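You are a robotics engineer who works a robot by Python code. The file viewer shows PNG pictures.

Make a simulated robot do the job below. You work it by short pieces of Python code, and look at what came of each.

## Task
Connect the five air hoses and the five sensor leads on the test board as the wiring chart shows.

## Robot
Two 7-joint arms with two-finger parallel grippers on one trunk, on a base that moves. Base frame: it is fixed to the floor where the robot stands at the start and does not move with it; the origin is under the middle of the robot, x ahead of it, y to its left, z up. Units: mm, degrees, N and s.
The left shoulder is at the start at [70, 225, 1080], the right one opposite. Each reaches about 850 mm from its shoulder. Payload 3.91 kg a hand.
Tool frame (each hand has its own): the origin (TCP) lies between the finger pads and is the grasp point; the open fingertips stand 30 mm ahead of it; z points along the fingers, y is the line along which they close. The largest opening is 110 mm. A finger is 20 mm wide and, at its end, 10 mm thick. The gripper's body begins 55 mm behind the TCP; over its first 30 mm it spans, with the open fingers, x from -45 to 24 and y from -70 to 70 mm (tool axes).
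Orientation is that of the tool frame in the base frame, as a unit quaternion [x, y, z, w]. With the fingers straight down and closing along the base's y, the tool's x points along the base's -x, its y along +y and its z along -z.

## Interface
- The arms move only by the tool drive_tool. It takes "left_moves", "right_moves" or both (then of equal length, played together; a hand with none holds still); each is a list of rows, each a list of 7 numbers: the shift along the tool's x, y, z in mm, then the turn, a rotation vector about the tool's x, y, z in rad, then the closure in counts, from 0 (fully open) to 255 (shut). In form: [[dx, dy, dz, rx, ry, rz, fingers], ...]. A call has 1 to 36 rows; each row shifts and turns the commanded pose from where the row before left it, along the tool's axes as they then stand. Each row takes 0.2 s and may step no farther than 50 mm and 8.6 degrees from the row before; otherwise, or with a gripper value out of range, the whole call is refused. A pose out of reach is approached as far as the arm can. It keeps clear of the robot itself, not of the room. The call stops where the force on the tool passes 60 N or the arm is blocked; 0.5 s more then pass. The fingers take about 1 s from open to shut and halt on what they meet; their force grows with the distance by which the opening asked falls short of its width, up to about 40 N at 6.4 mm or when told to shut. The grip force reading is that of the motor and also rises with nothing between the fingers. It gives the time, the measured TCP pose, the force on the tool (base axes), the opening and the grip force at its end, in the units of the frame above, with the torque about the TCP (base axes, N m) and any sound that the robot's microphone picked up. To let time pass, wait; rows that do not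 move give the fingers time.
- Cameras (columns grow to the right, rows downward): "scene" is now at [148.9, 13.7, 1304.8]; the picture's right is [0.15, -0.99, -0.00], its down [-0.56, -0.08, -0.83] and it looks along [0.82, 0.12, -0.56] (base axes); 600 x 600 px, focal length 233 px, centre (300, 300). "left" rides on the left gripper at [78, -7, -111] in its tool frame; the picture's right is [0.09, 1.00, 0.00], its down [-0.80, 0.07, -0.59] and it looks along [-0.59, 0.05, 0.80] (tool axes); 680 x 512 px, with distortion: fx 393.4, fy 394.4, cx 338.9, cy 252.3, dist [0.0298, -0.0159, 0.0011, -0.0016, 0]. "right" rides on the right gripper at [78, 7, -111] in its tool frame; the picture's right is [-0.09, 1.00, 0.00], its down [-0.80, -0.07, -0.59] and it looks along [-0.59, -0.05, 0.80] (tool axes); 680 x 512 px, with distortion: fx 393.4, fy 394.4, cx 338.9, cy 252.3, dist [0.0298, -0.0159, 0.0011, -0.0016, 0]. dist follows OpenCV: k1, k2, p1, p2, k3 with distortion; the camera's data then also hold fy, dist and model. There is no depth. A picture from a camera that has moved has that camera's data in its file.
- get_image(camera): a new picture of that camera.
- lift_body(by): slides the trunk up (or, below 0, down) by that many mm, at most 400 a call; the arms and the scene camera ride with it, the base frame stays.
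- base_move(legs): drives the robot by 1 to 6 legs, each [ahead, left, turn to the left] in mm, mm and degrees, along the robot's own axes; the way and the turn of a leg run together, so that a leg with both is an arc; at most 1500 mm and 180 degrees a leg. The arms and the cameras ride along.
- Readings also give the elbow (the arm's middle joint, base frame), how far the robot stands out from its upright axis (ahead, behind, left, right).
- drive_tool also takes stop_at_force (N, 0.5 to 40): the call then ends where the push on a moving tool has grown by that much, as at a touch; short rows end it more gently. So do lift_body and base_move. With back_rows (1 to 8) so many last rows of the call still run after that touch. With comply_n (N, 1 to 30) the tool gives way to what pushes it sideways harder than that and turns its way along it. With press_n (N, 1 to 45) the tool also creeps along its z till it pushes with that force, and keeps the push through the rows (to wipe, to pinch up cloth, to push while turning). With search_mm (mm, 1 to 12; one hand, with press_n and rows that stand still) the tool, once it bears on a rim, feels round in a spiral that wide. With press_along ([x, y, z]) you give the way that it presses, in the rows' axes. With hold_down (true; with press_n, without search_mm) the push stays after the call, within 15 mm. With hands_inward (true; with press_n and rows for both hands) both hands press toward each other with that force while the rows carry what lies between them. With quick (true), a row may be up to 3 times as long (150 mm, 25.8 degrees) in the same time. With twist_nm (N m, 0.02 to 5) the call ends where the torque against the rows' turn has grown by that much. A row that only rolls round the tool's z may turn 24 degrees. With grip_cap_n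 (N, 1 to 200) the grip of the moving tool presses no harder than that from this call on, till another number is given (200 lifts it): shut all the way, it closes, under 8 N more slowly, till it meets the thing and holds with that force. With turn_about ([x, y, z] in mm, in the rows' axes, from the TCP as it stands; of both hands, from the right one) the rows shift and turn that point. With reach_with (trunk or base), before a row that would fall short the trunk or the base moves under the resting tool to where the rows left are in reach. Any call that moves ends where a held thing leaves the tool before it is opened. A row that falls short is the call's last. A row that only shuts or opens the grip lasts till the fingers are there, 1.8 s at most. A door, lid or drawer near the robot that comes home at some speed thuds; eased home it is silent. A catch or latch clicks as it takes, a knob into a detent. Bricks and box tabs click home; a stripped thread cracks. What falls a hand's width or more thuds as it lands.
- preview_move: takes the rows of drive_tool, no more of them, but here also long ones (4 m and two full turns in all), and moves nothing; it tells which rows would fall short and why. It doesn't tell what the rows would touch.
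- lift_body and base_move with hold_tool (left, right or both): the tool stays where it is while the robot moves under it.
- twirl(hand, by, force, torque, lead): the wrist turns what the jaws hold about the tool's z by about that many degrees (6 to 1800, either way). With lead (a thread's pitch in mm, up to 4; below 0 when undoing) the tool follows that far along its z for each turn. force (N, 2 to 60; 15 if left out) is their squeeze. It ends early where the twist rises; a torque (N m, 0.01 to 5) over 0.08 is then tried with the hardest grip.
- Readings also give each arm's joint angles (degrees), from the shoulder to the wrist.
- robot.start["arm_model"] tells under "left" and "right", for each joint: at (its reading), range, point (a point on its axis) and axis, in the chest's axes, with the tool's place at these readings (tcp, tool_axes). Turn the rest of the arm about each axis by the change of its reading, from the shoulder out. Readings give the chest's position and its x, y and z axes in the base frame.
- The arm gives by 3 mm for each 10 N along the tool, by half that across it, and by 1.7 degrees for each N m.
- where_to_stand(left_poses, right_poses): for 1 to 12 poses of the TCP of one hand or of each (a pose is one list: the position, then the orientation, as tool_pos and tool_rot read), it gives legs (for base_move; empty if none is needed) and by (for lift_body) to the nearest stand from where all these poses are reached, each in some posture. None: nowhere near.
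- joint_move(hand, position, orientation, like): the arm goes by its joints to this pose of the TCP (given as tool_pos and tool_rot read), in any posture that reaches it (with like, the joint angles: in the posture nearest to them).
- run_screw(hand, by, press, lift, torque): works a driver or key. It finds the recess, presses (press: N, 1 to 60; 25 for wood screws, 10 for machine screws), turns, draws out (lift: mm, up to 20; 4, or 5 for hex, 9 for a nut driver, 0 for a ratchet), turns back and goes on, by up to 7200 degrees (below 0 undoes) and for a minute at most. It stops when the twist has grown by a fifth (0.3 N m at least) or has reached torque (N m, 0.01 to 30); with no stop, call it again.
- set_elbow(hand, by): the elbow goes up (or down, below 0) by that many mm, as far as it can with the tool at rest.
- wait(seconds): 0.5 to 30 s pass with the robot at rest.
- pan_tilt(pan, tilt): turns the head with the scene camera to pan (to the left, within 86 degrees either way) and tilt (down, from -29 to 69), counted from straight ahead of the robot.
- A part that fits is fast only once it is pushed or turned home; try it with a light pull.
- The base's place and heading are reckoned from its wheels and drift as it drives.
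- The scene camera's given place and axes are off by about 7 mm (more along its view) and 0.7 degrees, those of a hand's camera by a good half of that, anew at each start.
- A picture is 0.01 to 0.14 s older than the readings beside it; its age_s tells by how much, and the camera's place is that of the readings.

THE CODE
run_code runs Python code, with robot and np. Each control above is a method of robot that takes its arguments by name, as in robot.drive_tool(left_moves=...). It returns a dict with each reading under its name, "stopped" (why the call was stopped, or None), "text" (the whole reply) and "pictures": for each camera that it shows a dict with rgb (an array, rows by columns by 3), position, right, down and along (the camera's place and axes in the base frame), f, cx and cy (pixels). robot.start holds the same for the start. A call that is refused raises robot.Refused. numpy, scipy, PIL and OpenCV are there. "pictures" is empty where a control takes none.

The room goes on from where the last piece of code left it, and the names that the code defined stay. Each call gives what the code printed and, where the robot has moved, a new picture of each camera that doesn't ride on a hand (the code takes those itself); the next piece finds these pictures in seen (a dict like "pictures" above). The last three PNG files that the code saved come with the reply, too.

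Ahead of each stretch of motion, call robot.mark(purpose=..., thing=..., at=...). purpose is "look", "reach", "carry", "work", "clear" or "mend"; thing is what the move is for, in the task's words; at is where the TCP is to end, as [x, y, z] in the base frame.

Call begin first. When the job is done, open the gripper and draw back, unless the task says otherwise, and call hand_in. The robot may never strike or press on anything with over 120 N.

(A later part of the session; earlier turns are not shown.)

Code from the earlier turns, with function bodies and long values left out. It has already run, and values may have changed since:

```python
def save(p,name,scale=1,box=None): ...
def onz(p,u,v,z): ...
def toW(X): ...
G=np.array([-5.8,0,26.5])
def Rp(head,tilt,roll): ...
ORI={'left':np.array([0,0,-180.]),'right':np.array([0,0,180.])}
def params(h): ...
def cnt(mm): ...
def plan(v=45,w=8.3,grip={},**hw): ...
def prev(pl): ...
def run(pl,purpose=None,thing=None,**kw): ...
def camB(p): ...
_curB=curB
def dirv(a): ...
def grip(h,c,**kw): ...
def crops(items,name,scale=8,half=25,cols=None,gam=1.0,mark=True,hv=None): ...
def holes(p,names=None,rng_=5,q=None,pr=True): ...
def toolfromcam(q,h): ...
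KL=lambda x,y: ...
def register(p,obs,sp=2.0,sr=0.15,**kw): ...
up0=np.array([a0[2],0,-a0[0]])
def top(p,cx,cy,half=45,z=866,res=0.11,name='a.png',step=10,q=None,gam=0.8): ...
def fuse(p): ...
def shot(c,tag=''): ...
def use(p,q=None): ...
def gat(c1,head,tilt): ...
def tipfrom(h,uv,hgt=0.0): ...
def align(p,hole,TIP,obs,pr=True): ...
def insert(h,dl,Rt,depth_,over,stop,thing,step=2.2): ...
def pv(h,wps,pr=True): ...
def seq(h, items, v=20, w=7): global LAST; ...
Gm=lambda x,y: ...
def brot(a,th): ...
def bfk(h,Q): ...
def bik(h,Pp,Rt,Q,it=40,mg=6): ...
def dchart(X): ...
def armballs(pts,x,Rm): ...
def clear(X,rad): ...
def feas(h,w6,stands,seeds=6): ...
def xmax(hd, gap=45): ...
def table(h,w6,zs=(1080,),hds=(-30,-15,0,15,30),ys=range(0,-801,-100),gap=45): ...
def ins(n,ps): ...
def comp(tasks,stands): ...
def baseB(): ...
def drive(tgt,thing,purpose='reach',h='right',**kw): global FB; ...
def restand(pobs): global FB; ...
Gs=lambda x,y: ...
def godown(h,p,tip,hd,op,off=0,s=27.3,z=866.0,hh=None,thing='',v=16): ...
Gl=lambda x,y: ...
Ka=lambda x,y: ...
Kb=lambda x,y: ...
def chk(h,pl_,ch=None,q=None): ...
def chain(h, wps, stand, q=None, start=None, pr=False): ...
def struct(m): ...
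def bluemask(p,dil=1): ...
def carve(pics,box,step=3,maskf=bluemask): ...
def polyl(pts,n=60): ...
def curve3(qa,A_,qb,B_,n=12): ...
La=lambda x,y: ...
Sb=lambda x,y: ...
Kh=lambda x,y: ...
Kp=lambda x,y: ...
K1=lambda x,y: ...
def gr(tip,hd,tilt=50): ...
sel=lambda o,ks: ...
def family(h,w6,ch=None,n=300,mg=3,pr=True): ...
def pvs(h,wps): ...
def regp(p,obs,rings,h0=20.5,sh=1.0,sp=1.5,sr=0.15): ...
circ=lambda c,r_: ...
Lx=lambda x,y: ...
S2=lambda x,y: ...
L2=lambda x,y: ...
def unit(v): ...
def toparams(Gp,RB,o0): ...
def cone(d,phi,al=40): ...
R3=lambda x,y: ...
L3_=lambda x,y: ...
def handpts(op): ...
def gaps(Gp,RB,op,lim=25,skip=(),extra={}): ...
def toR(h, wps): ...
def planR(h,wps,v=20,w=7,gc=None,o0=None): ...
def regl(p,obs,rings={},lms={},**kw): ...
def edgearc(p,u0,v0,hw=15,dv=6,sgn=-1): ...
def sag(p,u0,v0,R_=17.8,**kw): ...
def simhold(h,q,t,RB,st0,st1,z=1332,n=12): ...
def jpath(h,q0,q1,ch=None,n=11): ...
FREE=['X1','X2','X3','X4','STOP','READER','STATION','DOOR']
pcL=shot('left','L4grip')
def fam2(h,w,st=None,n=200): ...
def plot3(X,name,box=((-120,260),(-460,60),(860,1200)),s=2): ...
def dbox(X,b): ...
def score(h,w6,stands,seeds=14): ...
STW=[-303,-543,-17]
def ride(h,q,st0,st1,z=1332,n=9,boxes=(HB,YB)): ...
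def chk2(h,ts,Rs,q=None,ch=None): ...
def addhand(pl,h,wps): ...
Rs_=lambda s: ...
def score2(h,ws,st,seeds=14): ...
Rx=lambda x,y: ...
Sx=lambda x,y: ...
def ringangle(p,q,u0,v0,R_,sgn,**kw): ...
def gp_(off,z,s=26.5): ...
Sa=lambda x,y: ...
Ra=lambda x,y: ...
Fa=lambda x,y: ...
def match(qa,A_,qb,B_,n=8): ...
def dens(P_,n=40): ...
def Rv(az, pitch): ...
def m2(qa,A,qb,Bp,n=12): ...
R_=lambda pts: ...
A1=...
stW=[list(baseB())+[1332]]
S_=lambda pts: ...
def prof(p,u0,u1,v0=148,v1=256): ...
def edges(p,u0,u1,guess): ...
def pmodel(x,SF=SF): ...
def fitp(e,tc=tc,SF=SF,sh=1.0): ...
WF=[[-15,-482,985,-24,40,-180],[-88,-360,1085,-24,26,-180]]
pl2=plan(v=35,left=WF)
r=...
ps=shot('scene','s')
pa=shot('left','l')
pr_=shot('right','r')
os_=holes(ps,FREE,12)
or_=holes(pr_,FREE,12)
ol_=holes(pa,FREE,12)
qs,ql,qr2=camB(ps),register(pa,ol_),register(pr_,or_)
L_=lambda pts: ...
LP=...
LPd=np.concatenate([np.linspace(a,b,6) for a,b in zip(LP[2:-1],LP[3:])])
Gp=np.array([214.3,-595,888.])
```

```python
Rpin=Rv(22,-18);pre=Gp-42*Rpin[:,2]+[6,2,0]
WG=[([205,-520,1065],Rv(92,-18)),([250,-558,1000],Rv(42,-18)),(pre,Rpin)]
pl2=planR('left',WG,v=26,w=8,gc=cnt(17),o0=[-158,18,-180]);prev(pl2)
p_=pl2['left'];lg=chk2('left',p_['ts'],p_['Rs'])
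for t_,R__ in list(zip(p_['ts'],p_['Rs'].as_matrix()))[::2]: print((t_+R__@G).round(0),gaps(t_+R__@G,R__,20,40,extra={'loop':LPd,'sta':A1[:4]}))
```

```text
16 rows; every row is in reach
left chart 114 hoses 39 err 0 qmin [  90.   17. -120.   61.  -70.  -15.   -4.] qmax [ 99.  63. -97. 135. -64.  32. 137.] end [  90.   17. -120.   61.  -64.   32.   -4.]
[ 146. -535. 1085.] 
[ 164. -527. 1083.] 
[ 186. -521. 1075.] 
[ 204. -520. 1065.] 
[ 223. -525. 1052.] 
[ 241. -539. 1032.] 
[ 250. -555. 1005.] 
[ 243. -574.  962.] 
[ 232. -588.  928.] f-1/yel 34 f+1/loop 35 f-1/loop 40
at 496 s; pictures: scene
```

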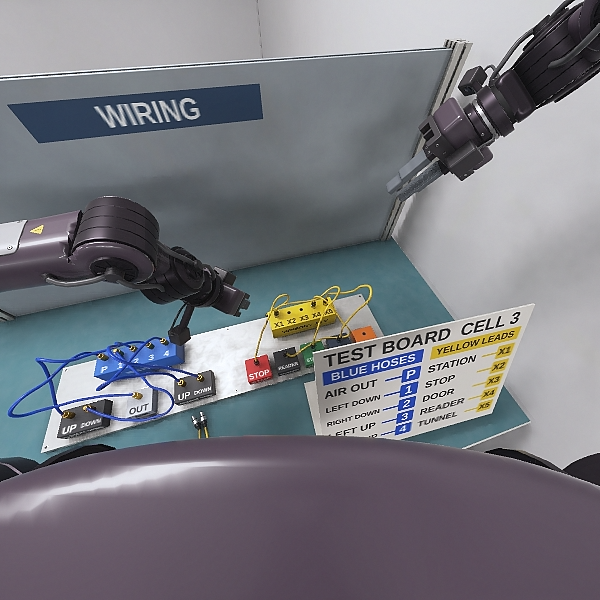

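```python
pa0,ql0=pa,ql
r=run(pl2,'reach','sensor lead STOP-X2')
pa=shot('left','l');ol_=holes(pa,FREE,8)
save(pa,'a.png',2)
```

```text
t 499.5 stopped None left joints allow a turn about the tool's z of: [190.0, -190.0]
  left G [ 233.9 -588.   928.  -157.8   18.  -180. ] F [ 0.  -0.4  0.8] w 17.4 gf 0.0 q [  91   18 -120   64  -64   31   -2] elb [ 129. -356. 1330.]
at 499 s; pictures: scene, a.png
```

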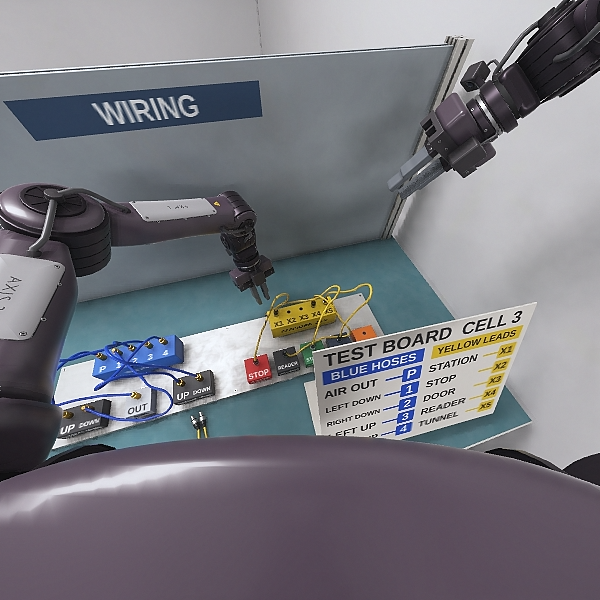

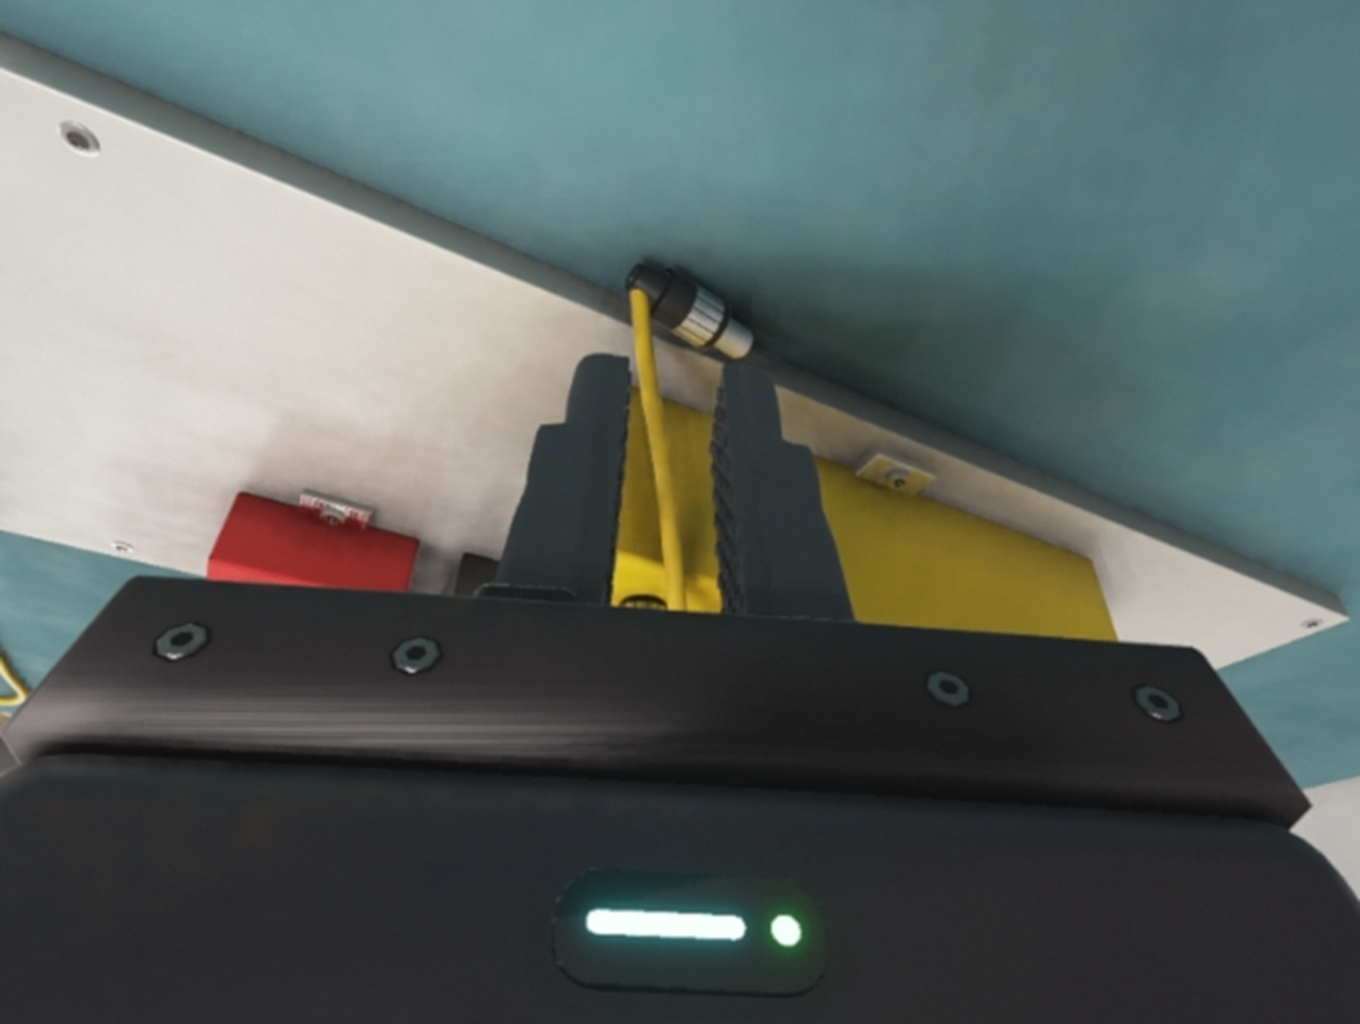

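```python
ql=camB(pa)
CB=match(ql,L_([(638,292),(645,355),(657,420),(668,520),(677,605)]),ql0,L_([(716,126),(712,130),(660,190),(570,265)]),8)
CB2=match(ql,L_([(638,292),(645,355),(657,420),(668,520),(677,605)]),qr2,L_([(680,156),(678,160),(665,190),(652,250)]),8)
print(onz(ql,748/2,345/2,866),onz(ql,636/2,276/2,866))
top(pa,220,-600,35,res=0.08,name='a.png')
```

```text
[ 220. -585.  870.] 0.1 [ 216. -589.  881.] 0.0 [ 212. -594.  892.] 0.1 [ 209. -598.  902.] 0.0 [ 205. -602.  912.] 0.0 [ 200. -606.  922.] 0.1 [ 195. -610.  931.] 0.1 [ 190. -614.  941.] 0.1 
[ 219. -586.  869.] 0.0 [ 215. -590.  880.] 0.0 [ 211. -594.  890.] 0.1 [ 207. -599.  901.] 0.1 [ 203. -603.  911.] 0.0 [ 198. -607.  921.] 0.0 [ 193. -611.  930.] 0.0 [ 189. -615.  939.] 0.0 
[ 214.95 -622.19  866.  ] [ 221.37 -583.89  866.  ]
at 499 s; pictures: a.png
```

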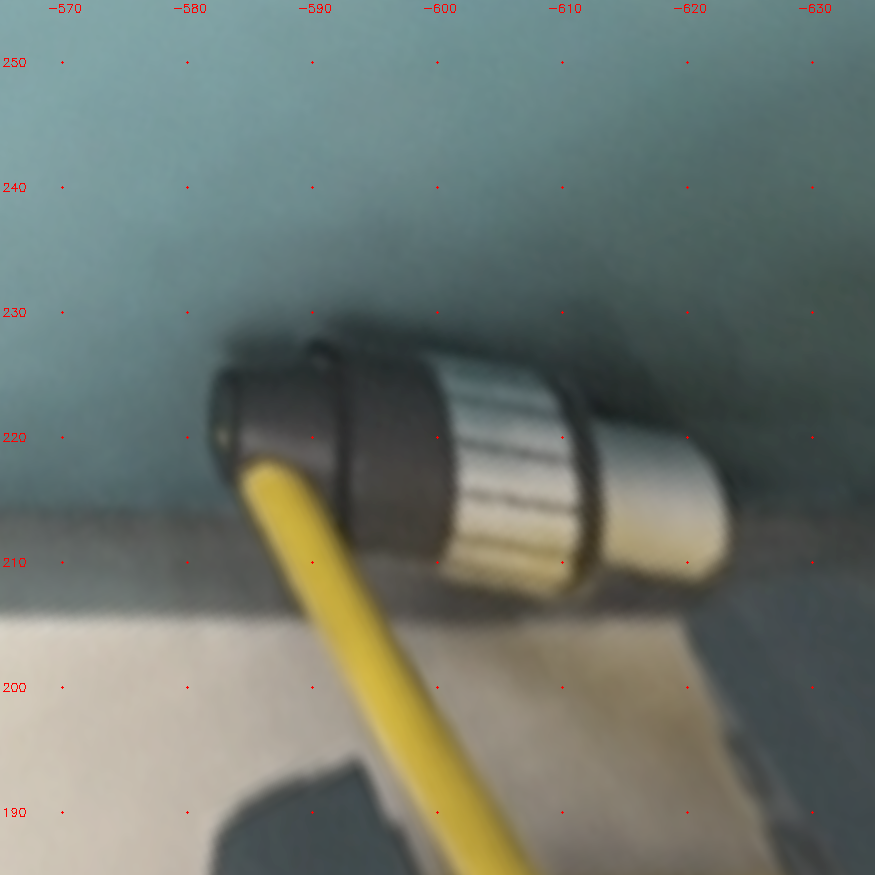

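```python
Pc=np.array([212.3,-593.3,890.]);Gp=Pc-5*(Rpin@up0)
print(Gp,gaps(Gp,Rpin,17,20))
use(pa)
pl2=planR('left',[(Gp,Rpin)],v=13,o0=[-158,18,-180])
r=run(pl2,'reach','sensor lead STOP-X2')
pb=shot('left','l')
if not r['stopped']:
    print((toolfromcam(camB(pb),'left')[1].T@(Pc-toolfromcam(camB(pb),'left')[0])).round(1))
    grip('left',cnt(1.5))
pc_=shot('left','l')
crops([(pb,(340,195)),(pc_,(340,195))],'a.png',4,80,gam=0.7,mark=False,hv=100)
```

```text
[ 208.   -595.04  888.13] f-1/board 8 f-1/yel 10 f+1/board 11 f+1/yel 16 f+1/table 20 f-1/table 20
t 500.8 stopped None left joints allow a turn about the tool's z of: [190.0, -190.0]
  left G [ 207.3 -593.7  887.2 -157.8   17.9 -179.6] F [ 0.4  0.3 -0.9] w 17.4 gf 0.0 q [  87   18 -119   66  -60   26    0] elb [ 129. -355. 1304.]
[-2.8 -0.7 22.5]
t 501.6 stopped None left joints allow a turn about the tool's z of: [190.0, -190.0]
  left G [ 206.9 -593.5  887.6 -158.3   17.9 -180.1] F [0.3 0.5 0.1] w 3.8 gf 39.9 q [  87   18 -119   66  -60   26    0] elb [ 129. -355. 1304.]
at 502 s; pictures: scene, a.png
```

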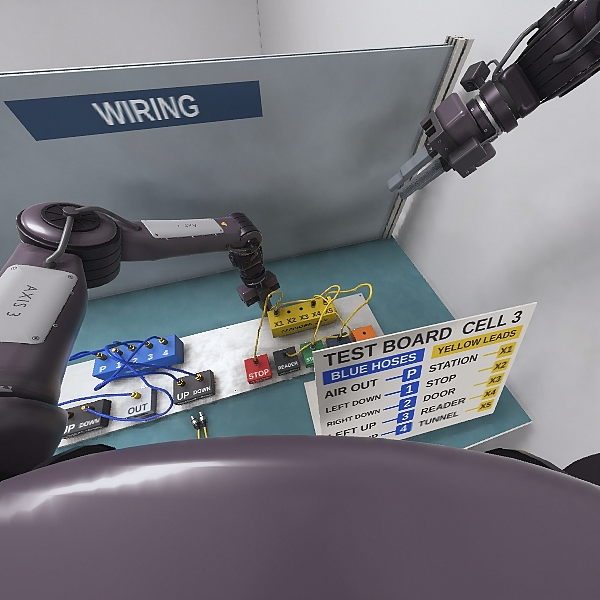

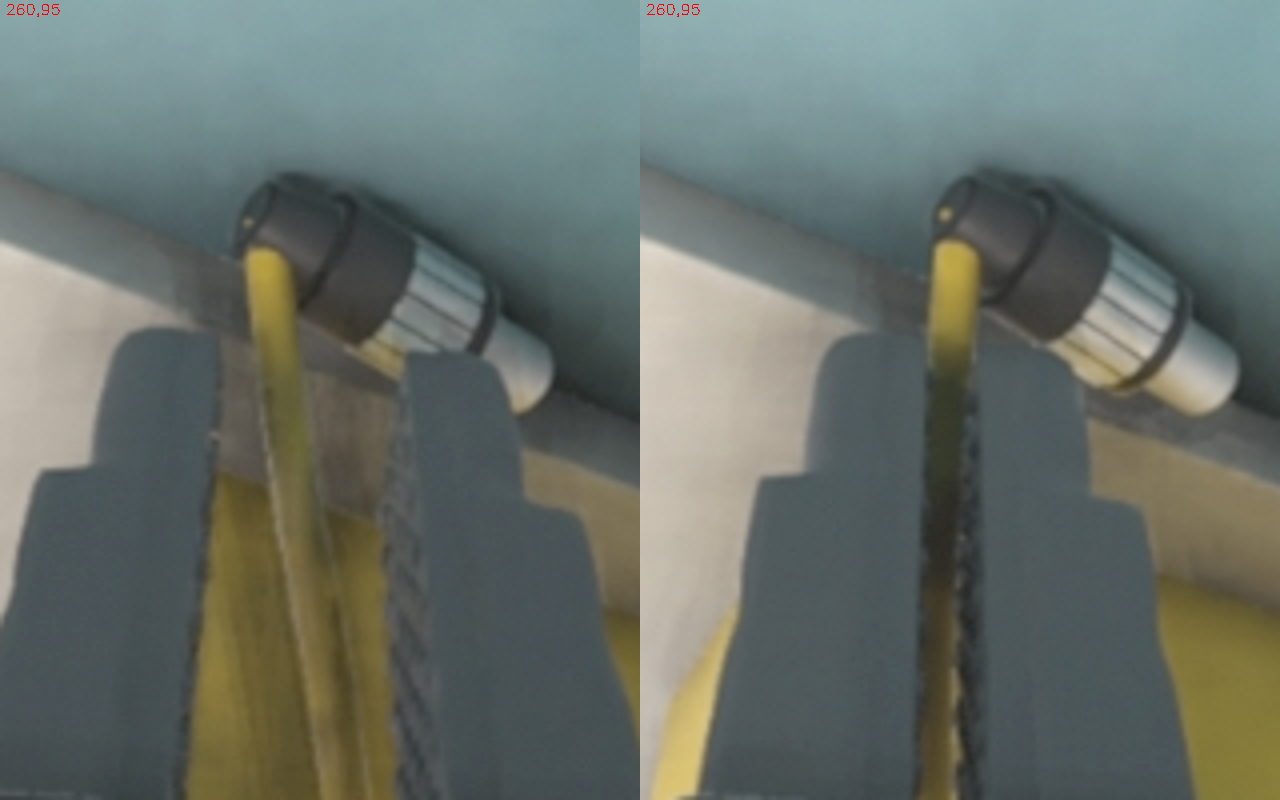

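```python
pl2=planR('left',[([222,-588,912],Rv(22,-18)),([255,-562,935],Rv(22,-14))],v=14,o0=[-158,18,-180])
r=run(pl2,'carry','sensor lead STOP-X2')
pa=shot('left','l');ps=shot('scene','s');pr_=shot('right','r')
crops([(pa,(340,170))],'a.png',5,100,gam=0.7,mark=False,hv=100)
crops([(ps,(275,325))],'b.png',8,60,mark=False,hv=55)
crops([(pr_,(310,110))],'c.png',4,120,mark=False,hv=110)
```

```text
t 503.6 stopped None left joints allow a turn about the tool's z of: [180.0, -190.0]
  left G [ 255.1 -562.5  934.3 -158.2   14.  -179.9] F [ 0.1 -0.7 -0.1] w 3.8 gf 40.0 q [  93   21 -121   65  -65   28   -5] elb [ 129. -342. 1339.]
at 506 s; pictures: scene, a.png, b.png, c.png
```

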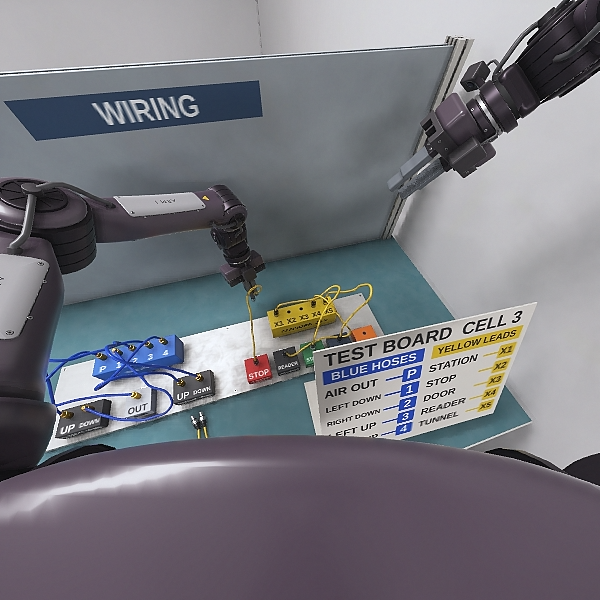

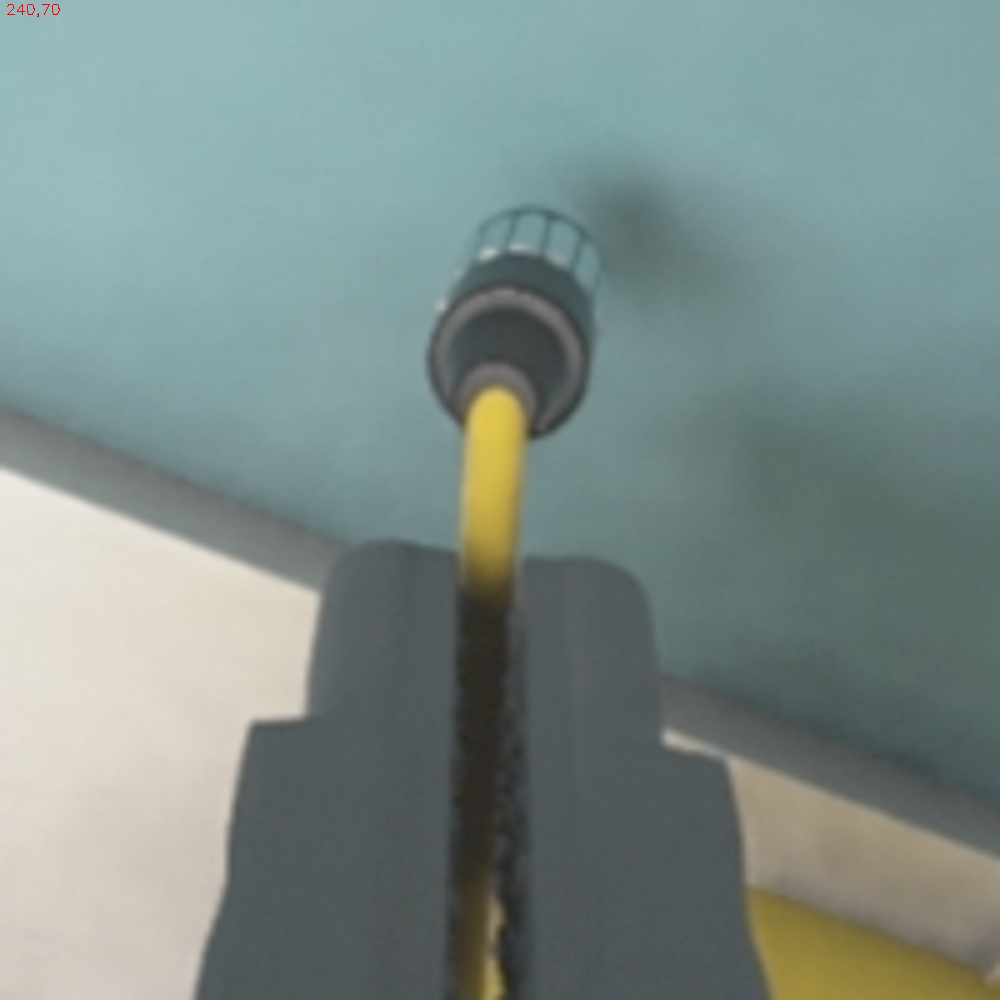

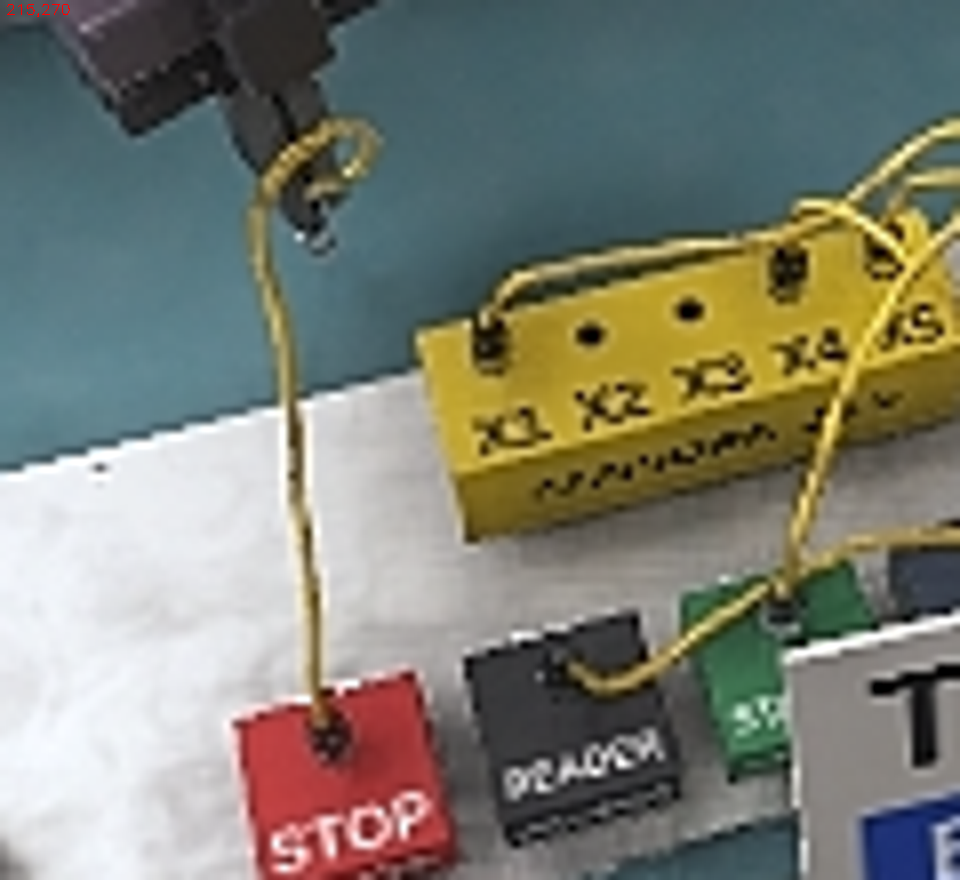

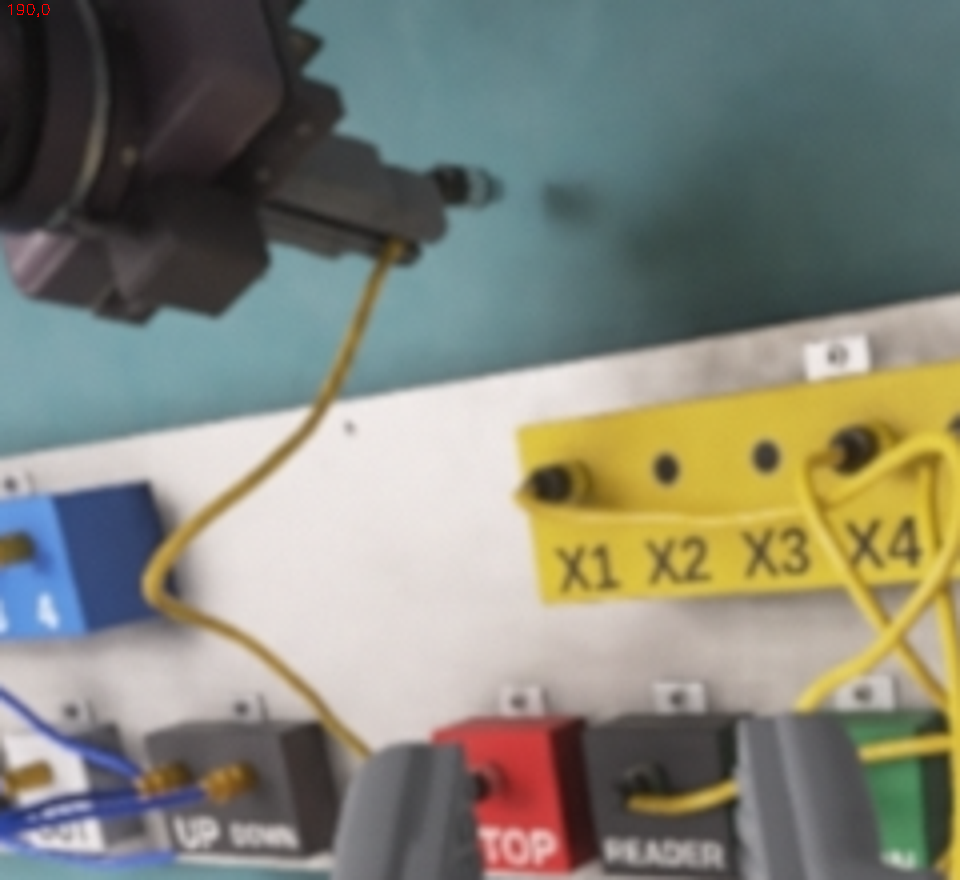

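```python
WH=[([298,-528,945],Rv(8,18)),([328,-508,925],Rv(-8,48)),([325,-506,896],Rv(-10,50)),([310,-503,876],Rv(-10,50)),([296,-501,867],Rv(-10,50))]
pl2=planR('left',WH,v=15,w=7,o0=[-10,50,0]);prev(pl2)
p_=pl2['left'];lg=chk2('left',p_['ts'],p_['Rs'])
for t_,R__ in list(zip(p_['ts'],p_['Rs'].as_matrix()))[::3]: print((t_+R__@G).round(0),gaps(t_+R__@G,R__,20,45,extra={'sta':A1[:4]}))
print(gaps(WH[-1][0],WH[-1][1],20,60))
```

```text
16 rows; every row is in reach
left chart 167 hoses -19 err 0 qmin [  80.   20. -134.   64.  -65.  -54.  -53.] qmax [  98.   42. -120.  101.   -3.   29.   -5.] end [  80.   42. -133.   99.   -3.  -54.  -53.]
[ 255. -563.  934.] cam/wall 43
[ 278. -544.  943.] 
[ 301. -526.  945.] 
[ 323. -513.  936.] 
[ 326. -507.  904.] body/yel 38 f-1/table 39 f+1/table 39
[ 302. -502.  870.] f+1/table 5 f-1/table 5 body/board 20 body/table 33 body/yel 34
f+1/table 2 f-1/table 2 body/board 16 body/table 29 body/yel 34 f+1/board 45 f-1/board 49 wrist/board 52 body/plugX1 54
at 509 s; pictures: scene
```

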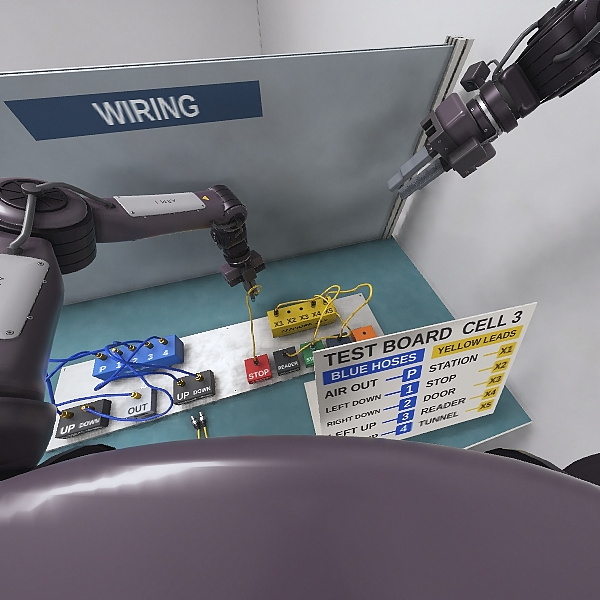

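```python
RDh=np.array([[57,-381,932],[57,-372,985],[60,-340,1040],[65,-290,1080],[90,-250,1100],[26,-240,1071]],float)
for az,Gy in((0,-505),(8,-495),(15,-480)):
    d_=dirv(az);Ge=np.array([300,Gy,867.])
    WH=[([298,-525,945],Rv(14,18)),(Ge+32*d_+[0,0,58],Rv(az,48)),(Ge+29*d_+[0,0,29],Rv(az,50)),(Ge+14*d_+[0,0,9],Rv(az,50)),(Ge,Rv(az,50))]
    pl2=planR('left',WH,v=15,w=7,o0=[az,50,0]);p_=pl2['left'];lg=chk2('left',p_['ts'],p_['Rs'])
    X,rad=armballs(np.array([l[2] for l in lg]),p_['ts'],p_['Rs'].as_matrix())
    print(az,'RD hose',(np.linalg.norm(X[:,:,None]-RDh,axis=3).min(2)-rad).min().round(0),lg[-1][2][3:6].round(0).tolist(),gaps(Ge,Rv(az,50),20,50))
```

```text
left chart 147 hoses 6 err 0 qmin [  80.   20. -130.   64.  -65.  -59.  -27.] qmax [  97.   34. -120.   97.  -26.   29.   -1.] end [  80.   34. -128.   96.  -26.  -59.  -27.]
0 RD hose 99.0 [[117.0, -269.0, 1275.0], [146.0, -475.0, 1079.0], [138.0, -505.0, 1011.0]] f+1/table 2 f-1/table 2 body/yel 13 body/board 17 body/table 29 body/plugX1 34 wrist/yel 45 f+1/board 50 f-1/board 50
left chart 141 hoses 25 err 0 qmin [  79.   20. -128.   64.  -65.  -61.   -9.] qmax [  97.   32. -120.   95.  -43.   29.    0.] end [  79.   31. -124.   92.  -43.  -61.   -9.]
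8 RD hose 108.0 [[119.0, -288.0, 1267.0], [152.0, -505.0, 1084.0], [139.0, -518.0, 1011.0]] f+1/table 2 f-1/table 2 body/yel 13 body/board 16 body/table 29 body/plugX1 36 wrist/yel 40 f-1/board 48
left chart 142 hoses 27 err 0 qmin [  76.   20. -126.   64.  -65.  -61.   -5.] qmax [  97.   31. -120.   93.  -54.   29.    6.] end [  76.   29. -120.   89.  -55.  -61.    3.]
15 RD hose 101.0 [[119.0, -297.0, 1257.0], [158.0, -521.0, 1084.0], [143.0, -522.0, 1011.0]] f+1/table 2 f-1/table 2 body/board 16 body/yel 24 body/table 29 wrist/yel 43 body/plugX1 46 f-1/board 47 wrist/plugX1 50
at 509 s; pictures: none, as the robot has not moved
```

```python
az=0;d_=dirv(az);Ge=np.array([302,-492,867.])
WH=[([298,-522,945],Rv(12,18)),(Ge+32*d_+[0,0,58],Rv(az,48)),(Ge+29*d_+[0,0,29],Rv(az,50)),(Ge+14*d_+[0,0,9],Rv(az,50)),(Ge+[0,0,0.5],Rv(az,50))]
pl2=planR('left',WH,v=13,w=7,o0=[az,50,0])
r=run(pl2,'carry','sensor lead STOP-X2')
pa=shot('left','l');ps=shot('scene','s');pr_=shot('right','r')
crops([(pa,(340,150))],'a.png',4,120,gam=0.7,mark=False,hv=130)
crops([(ps,(255,325))],'b.png',8,60,mark=False,hv=55)
crops([(pr_,(290,110))],'c.png',4,120,mark=False,hv=110)
```

```text
t 513.7 stopped None left joints allow a turn about the tool's z of: [170.0, -360.0]
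  left G [ 302.5 -491.9  869.2    0.3   50.     0.1] F [ 0.4 -0.7  0.4] w 3.8 gf 40.2 q [  82   37 -130   98  -24  -60  -28] elb [ 115. -257. 1279.]
at 514 s; pictures: scene, a.png, b.png, c.png
```

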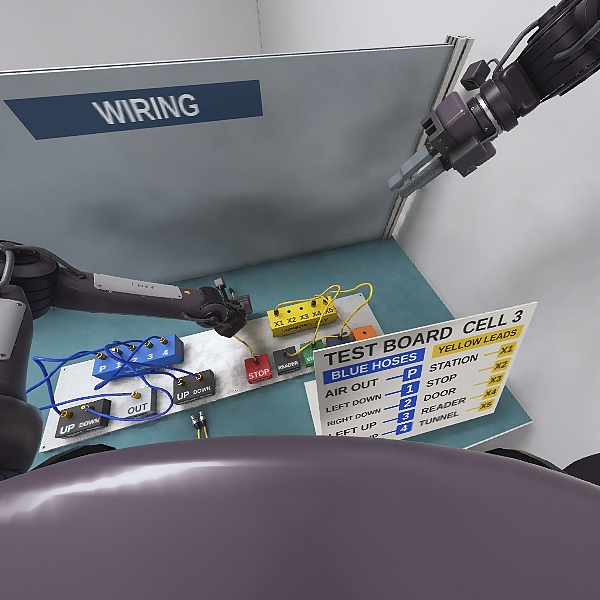

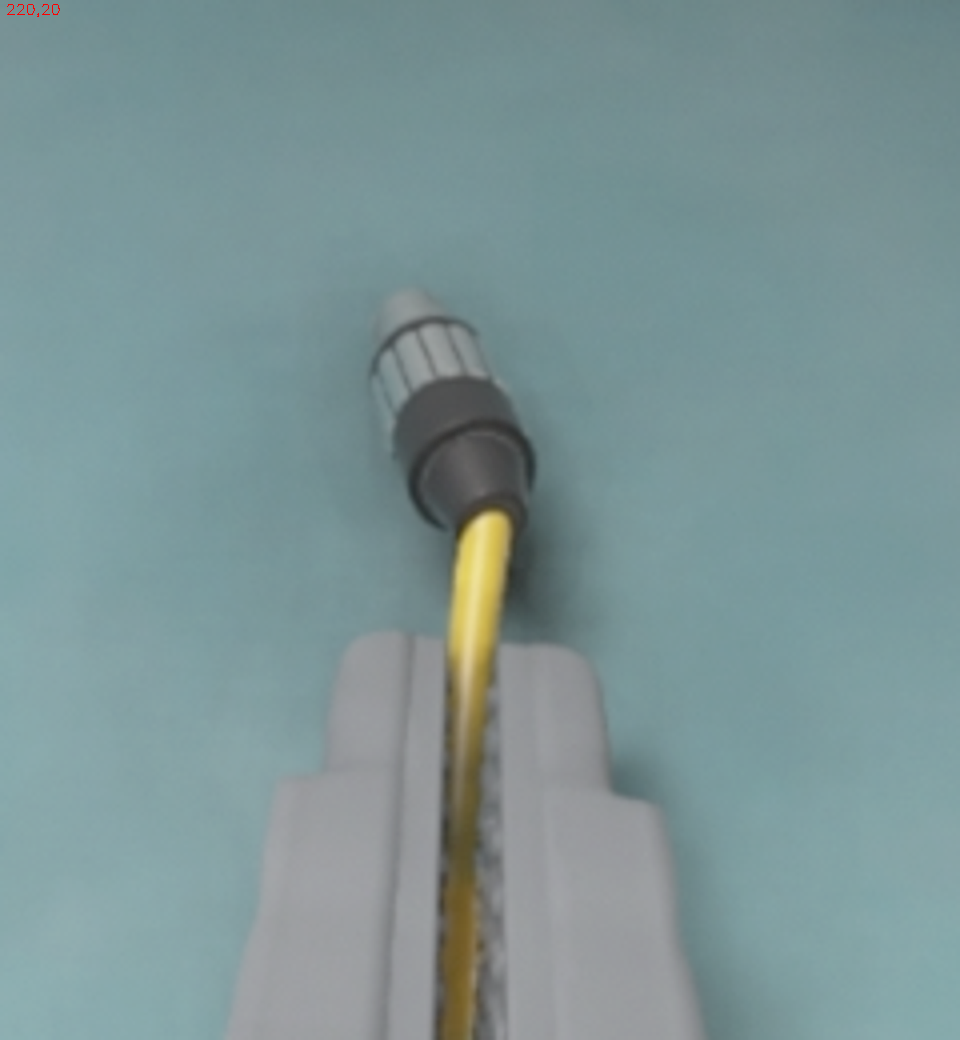

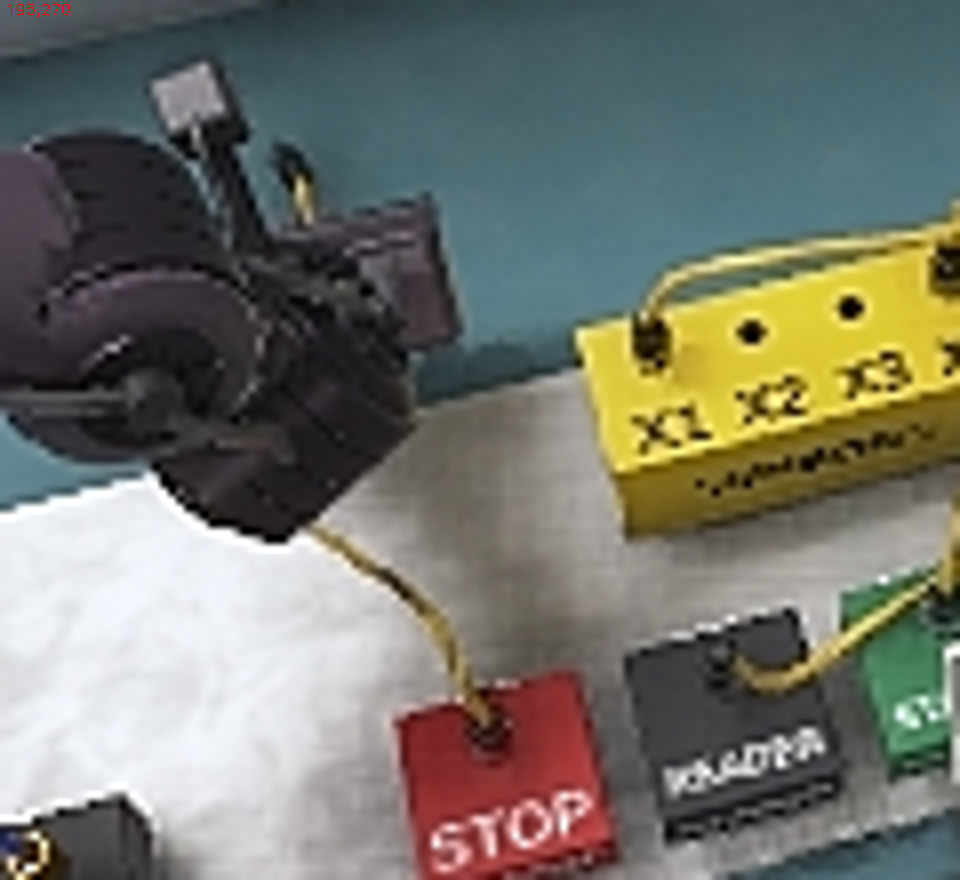

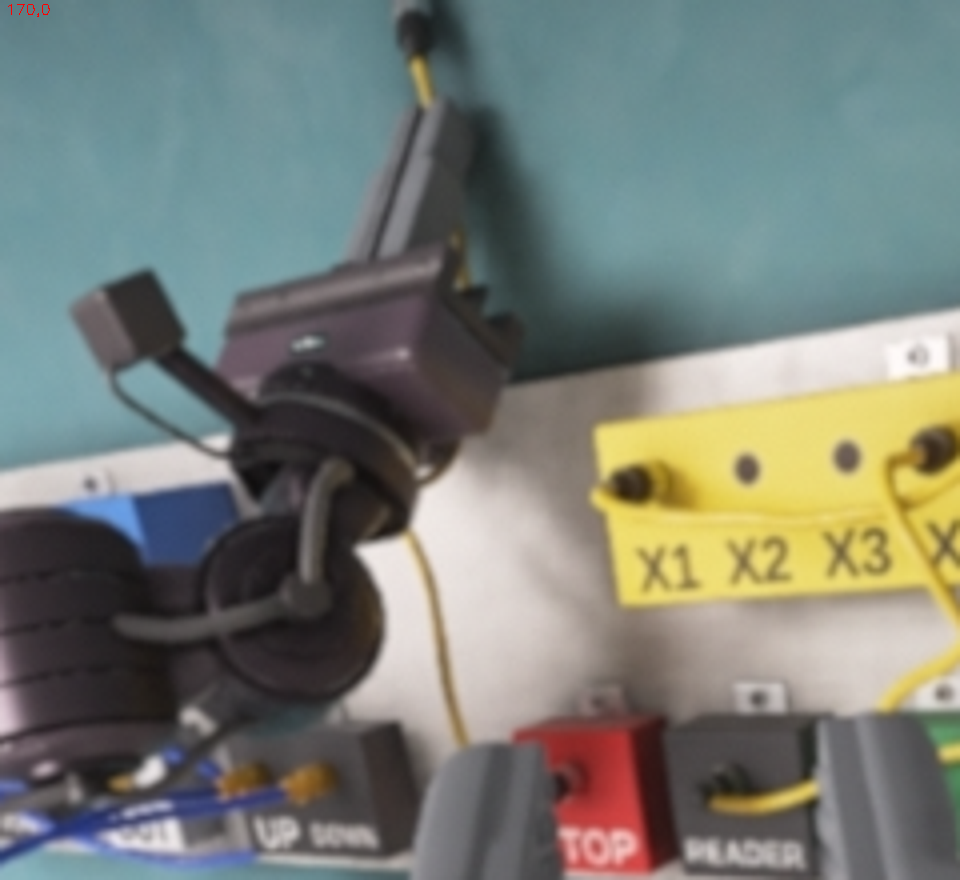

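```python
robot.mark(purpose='reach',thing='sensor lead STOP-X2',at=list(map(float,toW(_curB('left')[0]))))
grip('left',cnt(10))
pa=shot('left','l')
crops([(pa,(340,150))],'a.png',4,120,gam=0.7,mark=False,hv=130)
top(pa,335,-488,40,res=0.09,name='b.png')
```

```text
t 514.4 stopped None left joints allow a turn about the tool's z of: [170.0, -360.0]
  left G [ 302.2 -492.4  869.5    0.4   49.8    0.2] F [-0.1 -0.6 -0.8] w 9.1 gf 0.0 q [  82   37 -130   98  -24  -60  -28] elb [ 111. -256. 1281.]
at 514 s; pictures: scene, a.png, b.png
```

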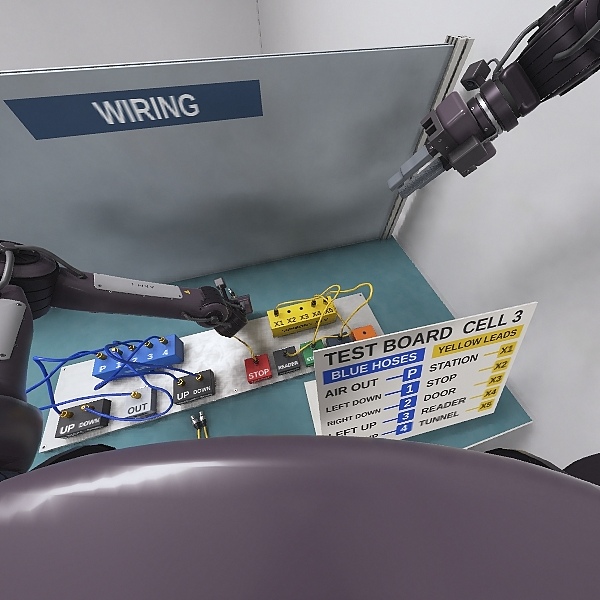

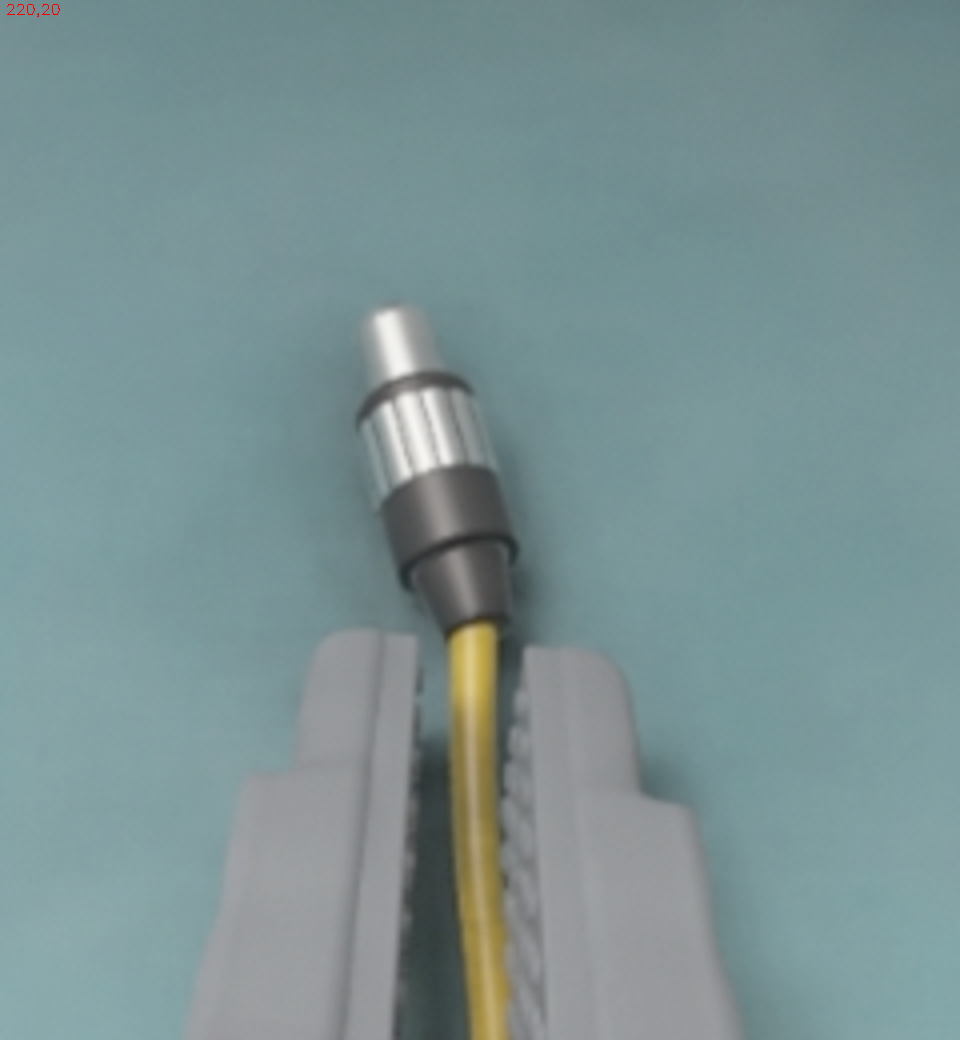

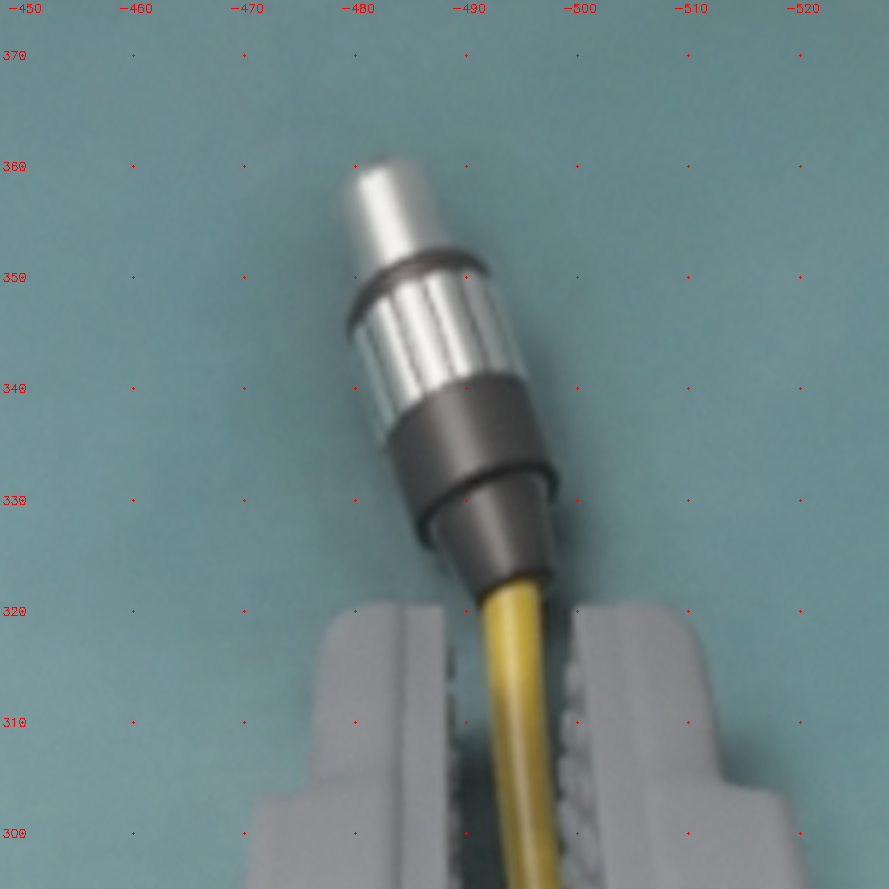

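```python
use(pa);gp=np.array([360.5,-482,0])-29.6*dirv(17.5)
print(gaps([gp[0],gp[1],866],Rp(13,50,0),24,30))
pl2=seq('left',[cnt(25),([[gp[0],gp[1],866.3,13,50,0]],None)],v=11,w=5)
r=run(pl2,'reach','sensor lead STOP-X2')
pb=shot('left','l')
crops([(pb,(340,205)),(pcL,(340,205))],'a.png',5,55,gam=0.8,mark=False,hv=75)
```

```text
f+1/table 1 f-1/table 1 body/board 26 body/table 28
t 516.3 stopped None left joints allow a turn about the tool's z of: [190.0, -350.0]
  left G [ 332.7 -490.   865.9   12.8   50.2    0.2] F [-1.1  0.4  0.6] w 25.3 gf 0.0 q [  71   34 -111   86  -41  -63  -20] elb [ 105. -271. 1235.]
at 516 s; pictures: scene, a.png
```

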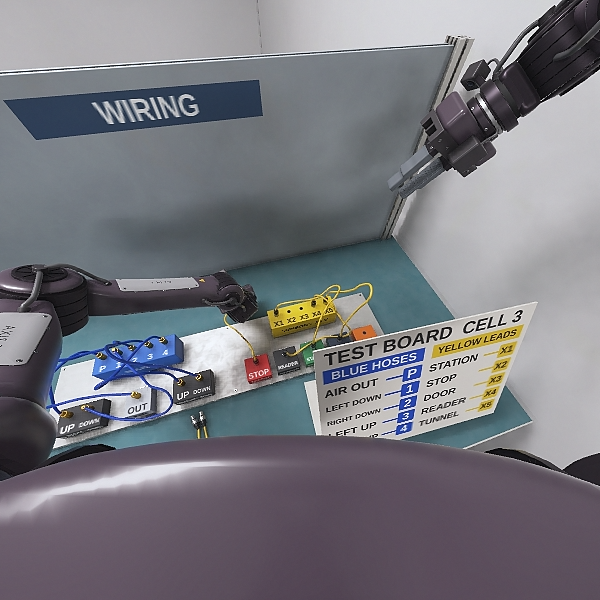

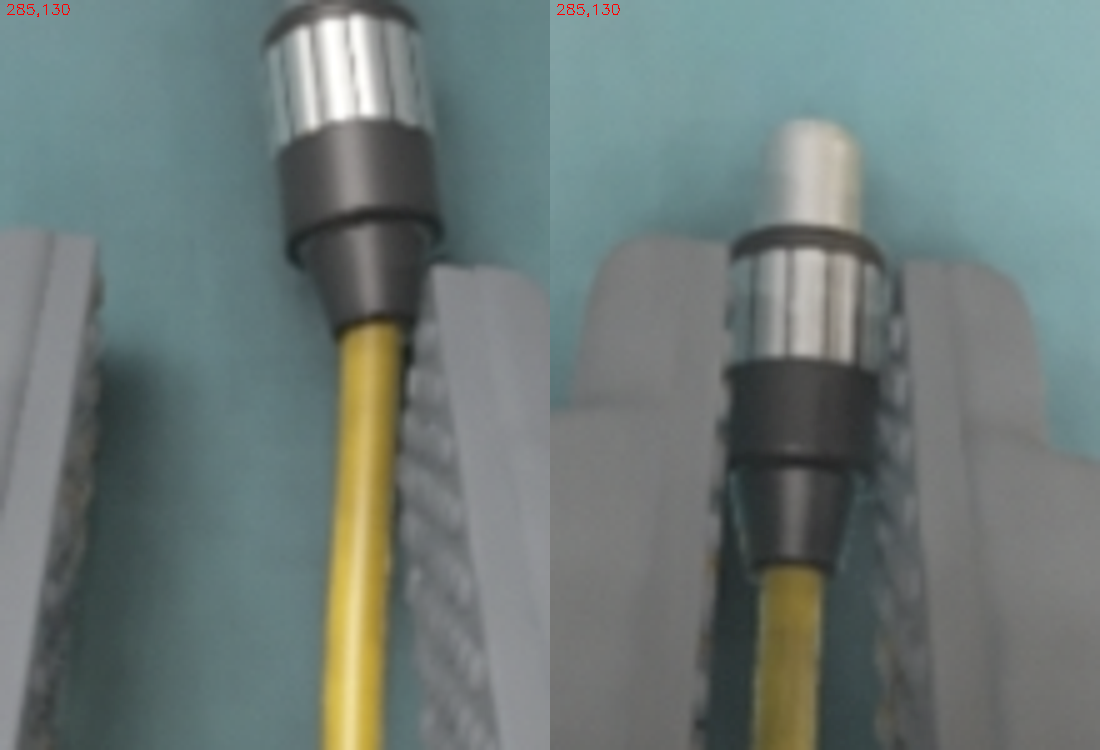

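```python
use(pb);p0=params('left');gp=p0[:3]+9*dirv(13-90)+[0,0,0.5]
pl2=plan(v=10,left=[[*gp,13,50,0]])
r=run(pl2,'reach','sensor lead STOP-X2')
pb=shot('left','l')
top(pb,355,-495,40,res=0.09,name='b.png')
```

```text
t 517.0 stopped None left joints allow a turn about the tool's z of: [190.0, -350.0]
  left G [ 333.8 -498.7  865.9   12.9   49.9   -0.4] F [ 0.6 -0.1 -0.4] w 25.3 gf 0.1 q [  70   32 -110   84  -42  -63  -20] elb [ 107. -278. 1231.]
at 517 s; pictures: scene, b.png
```

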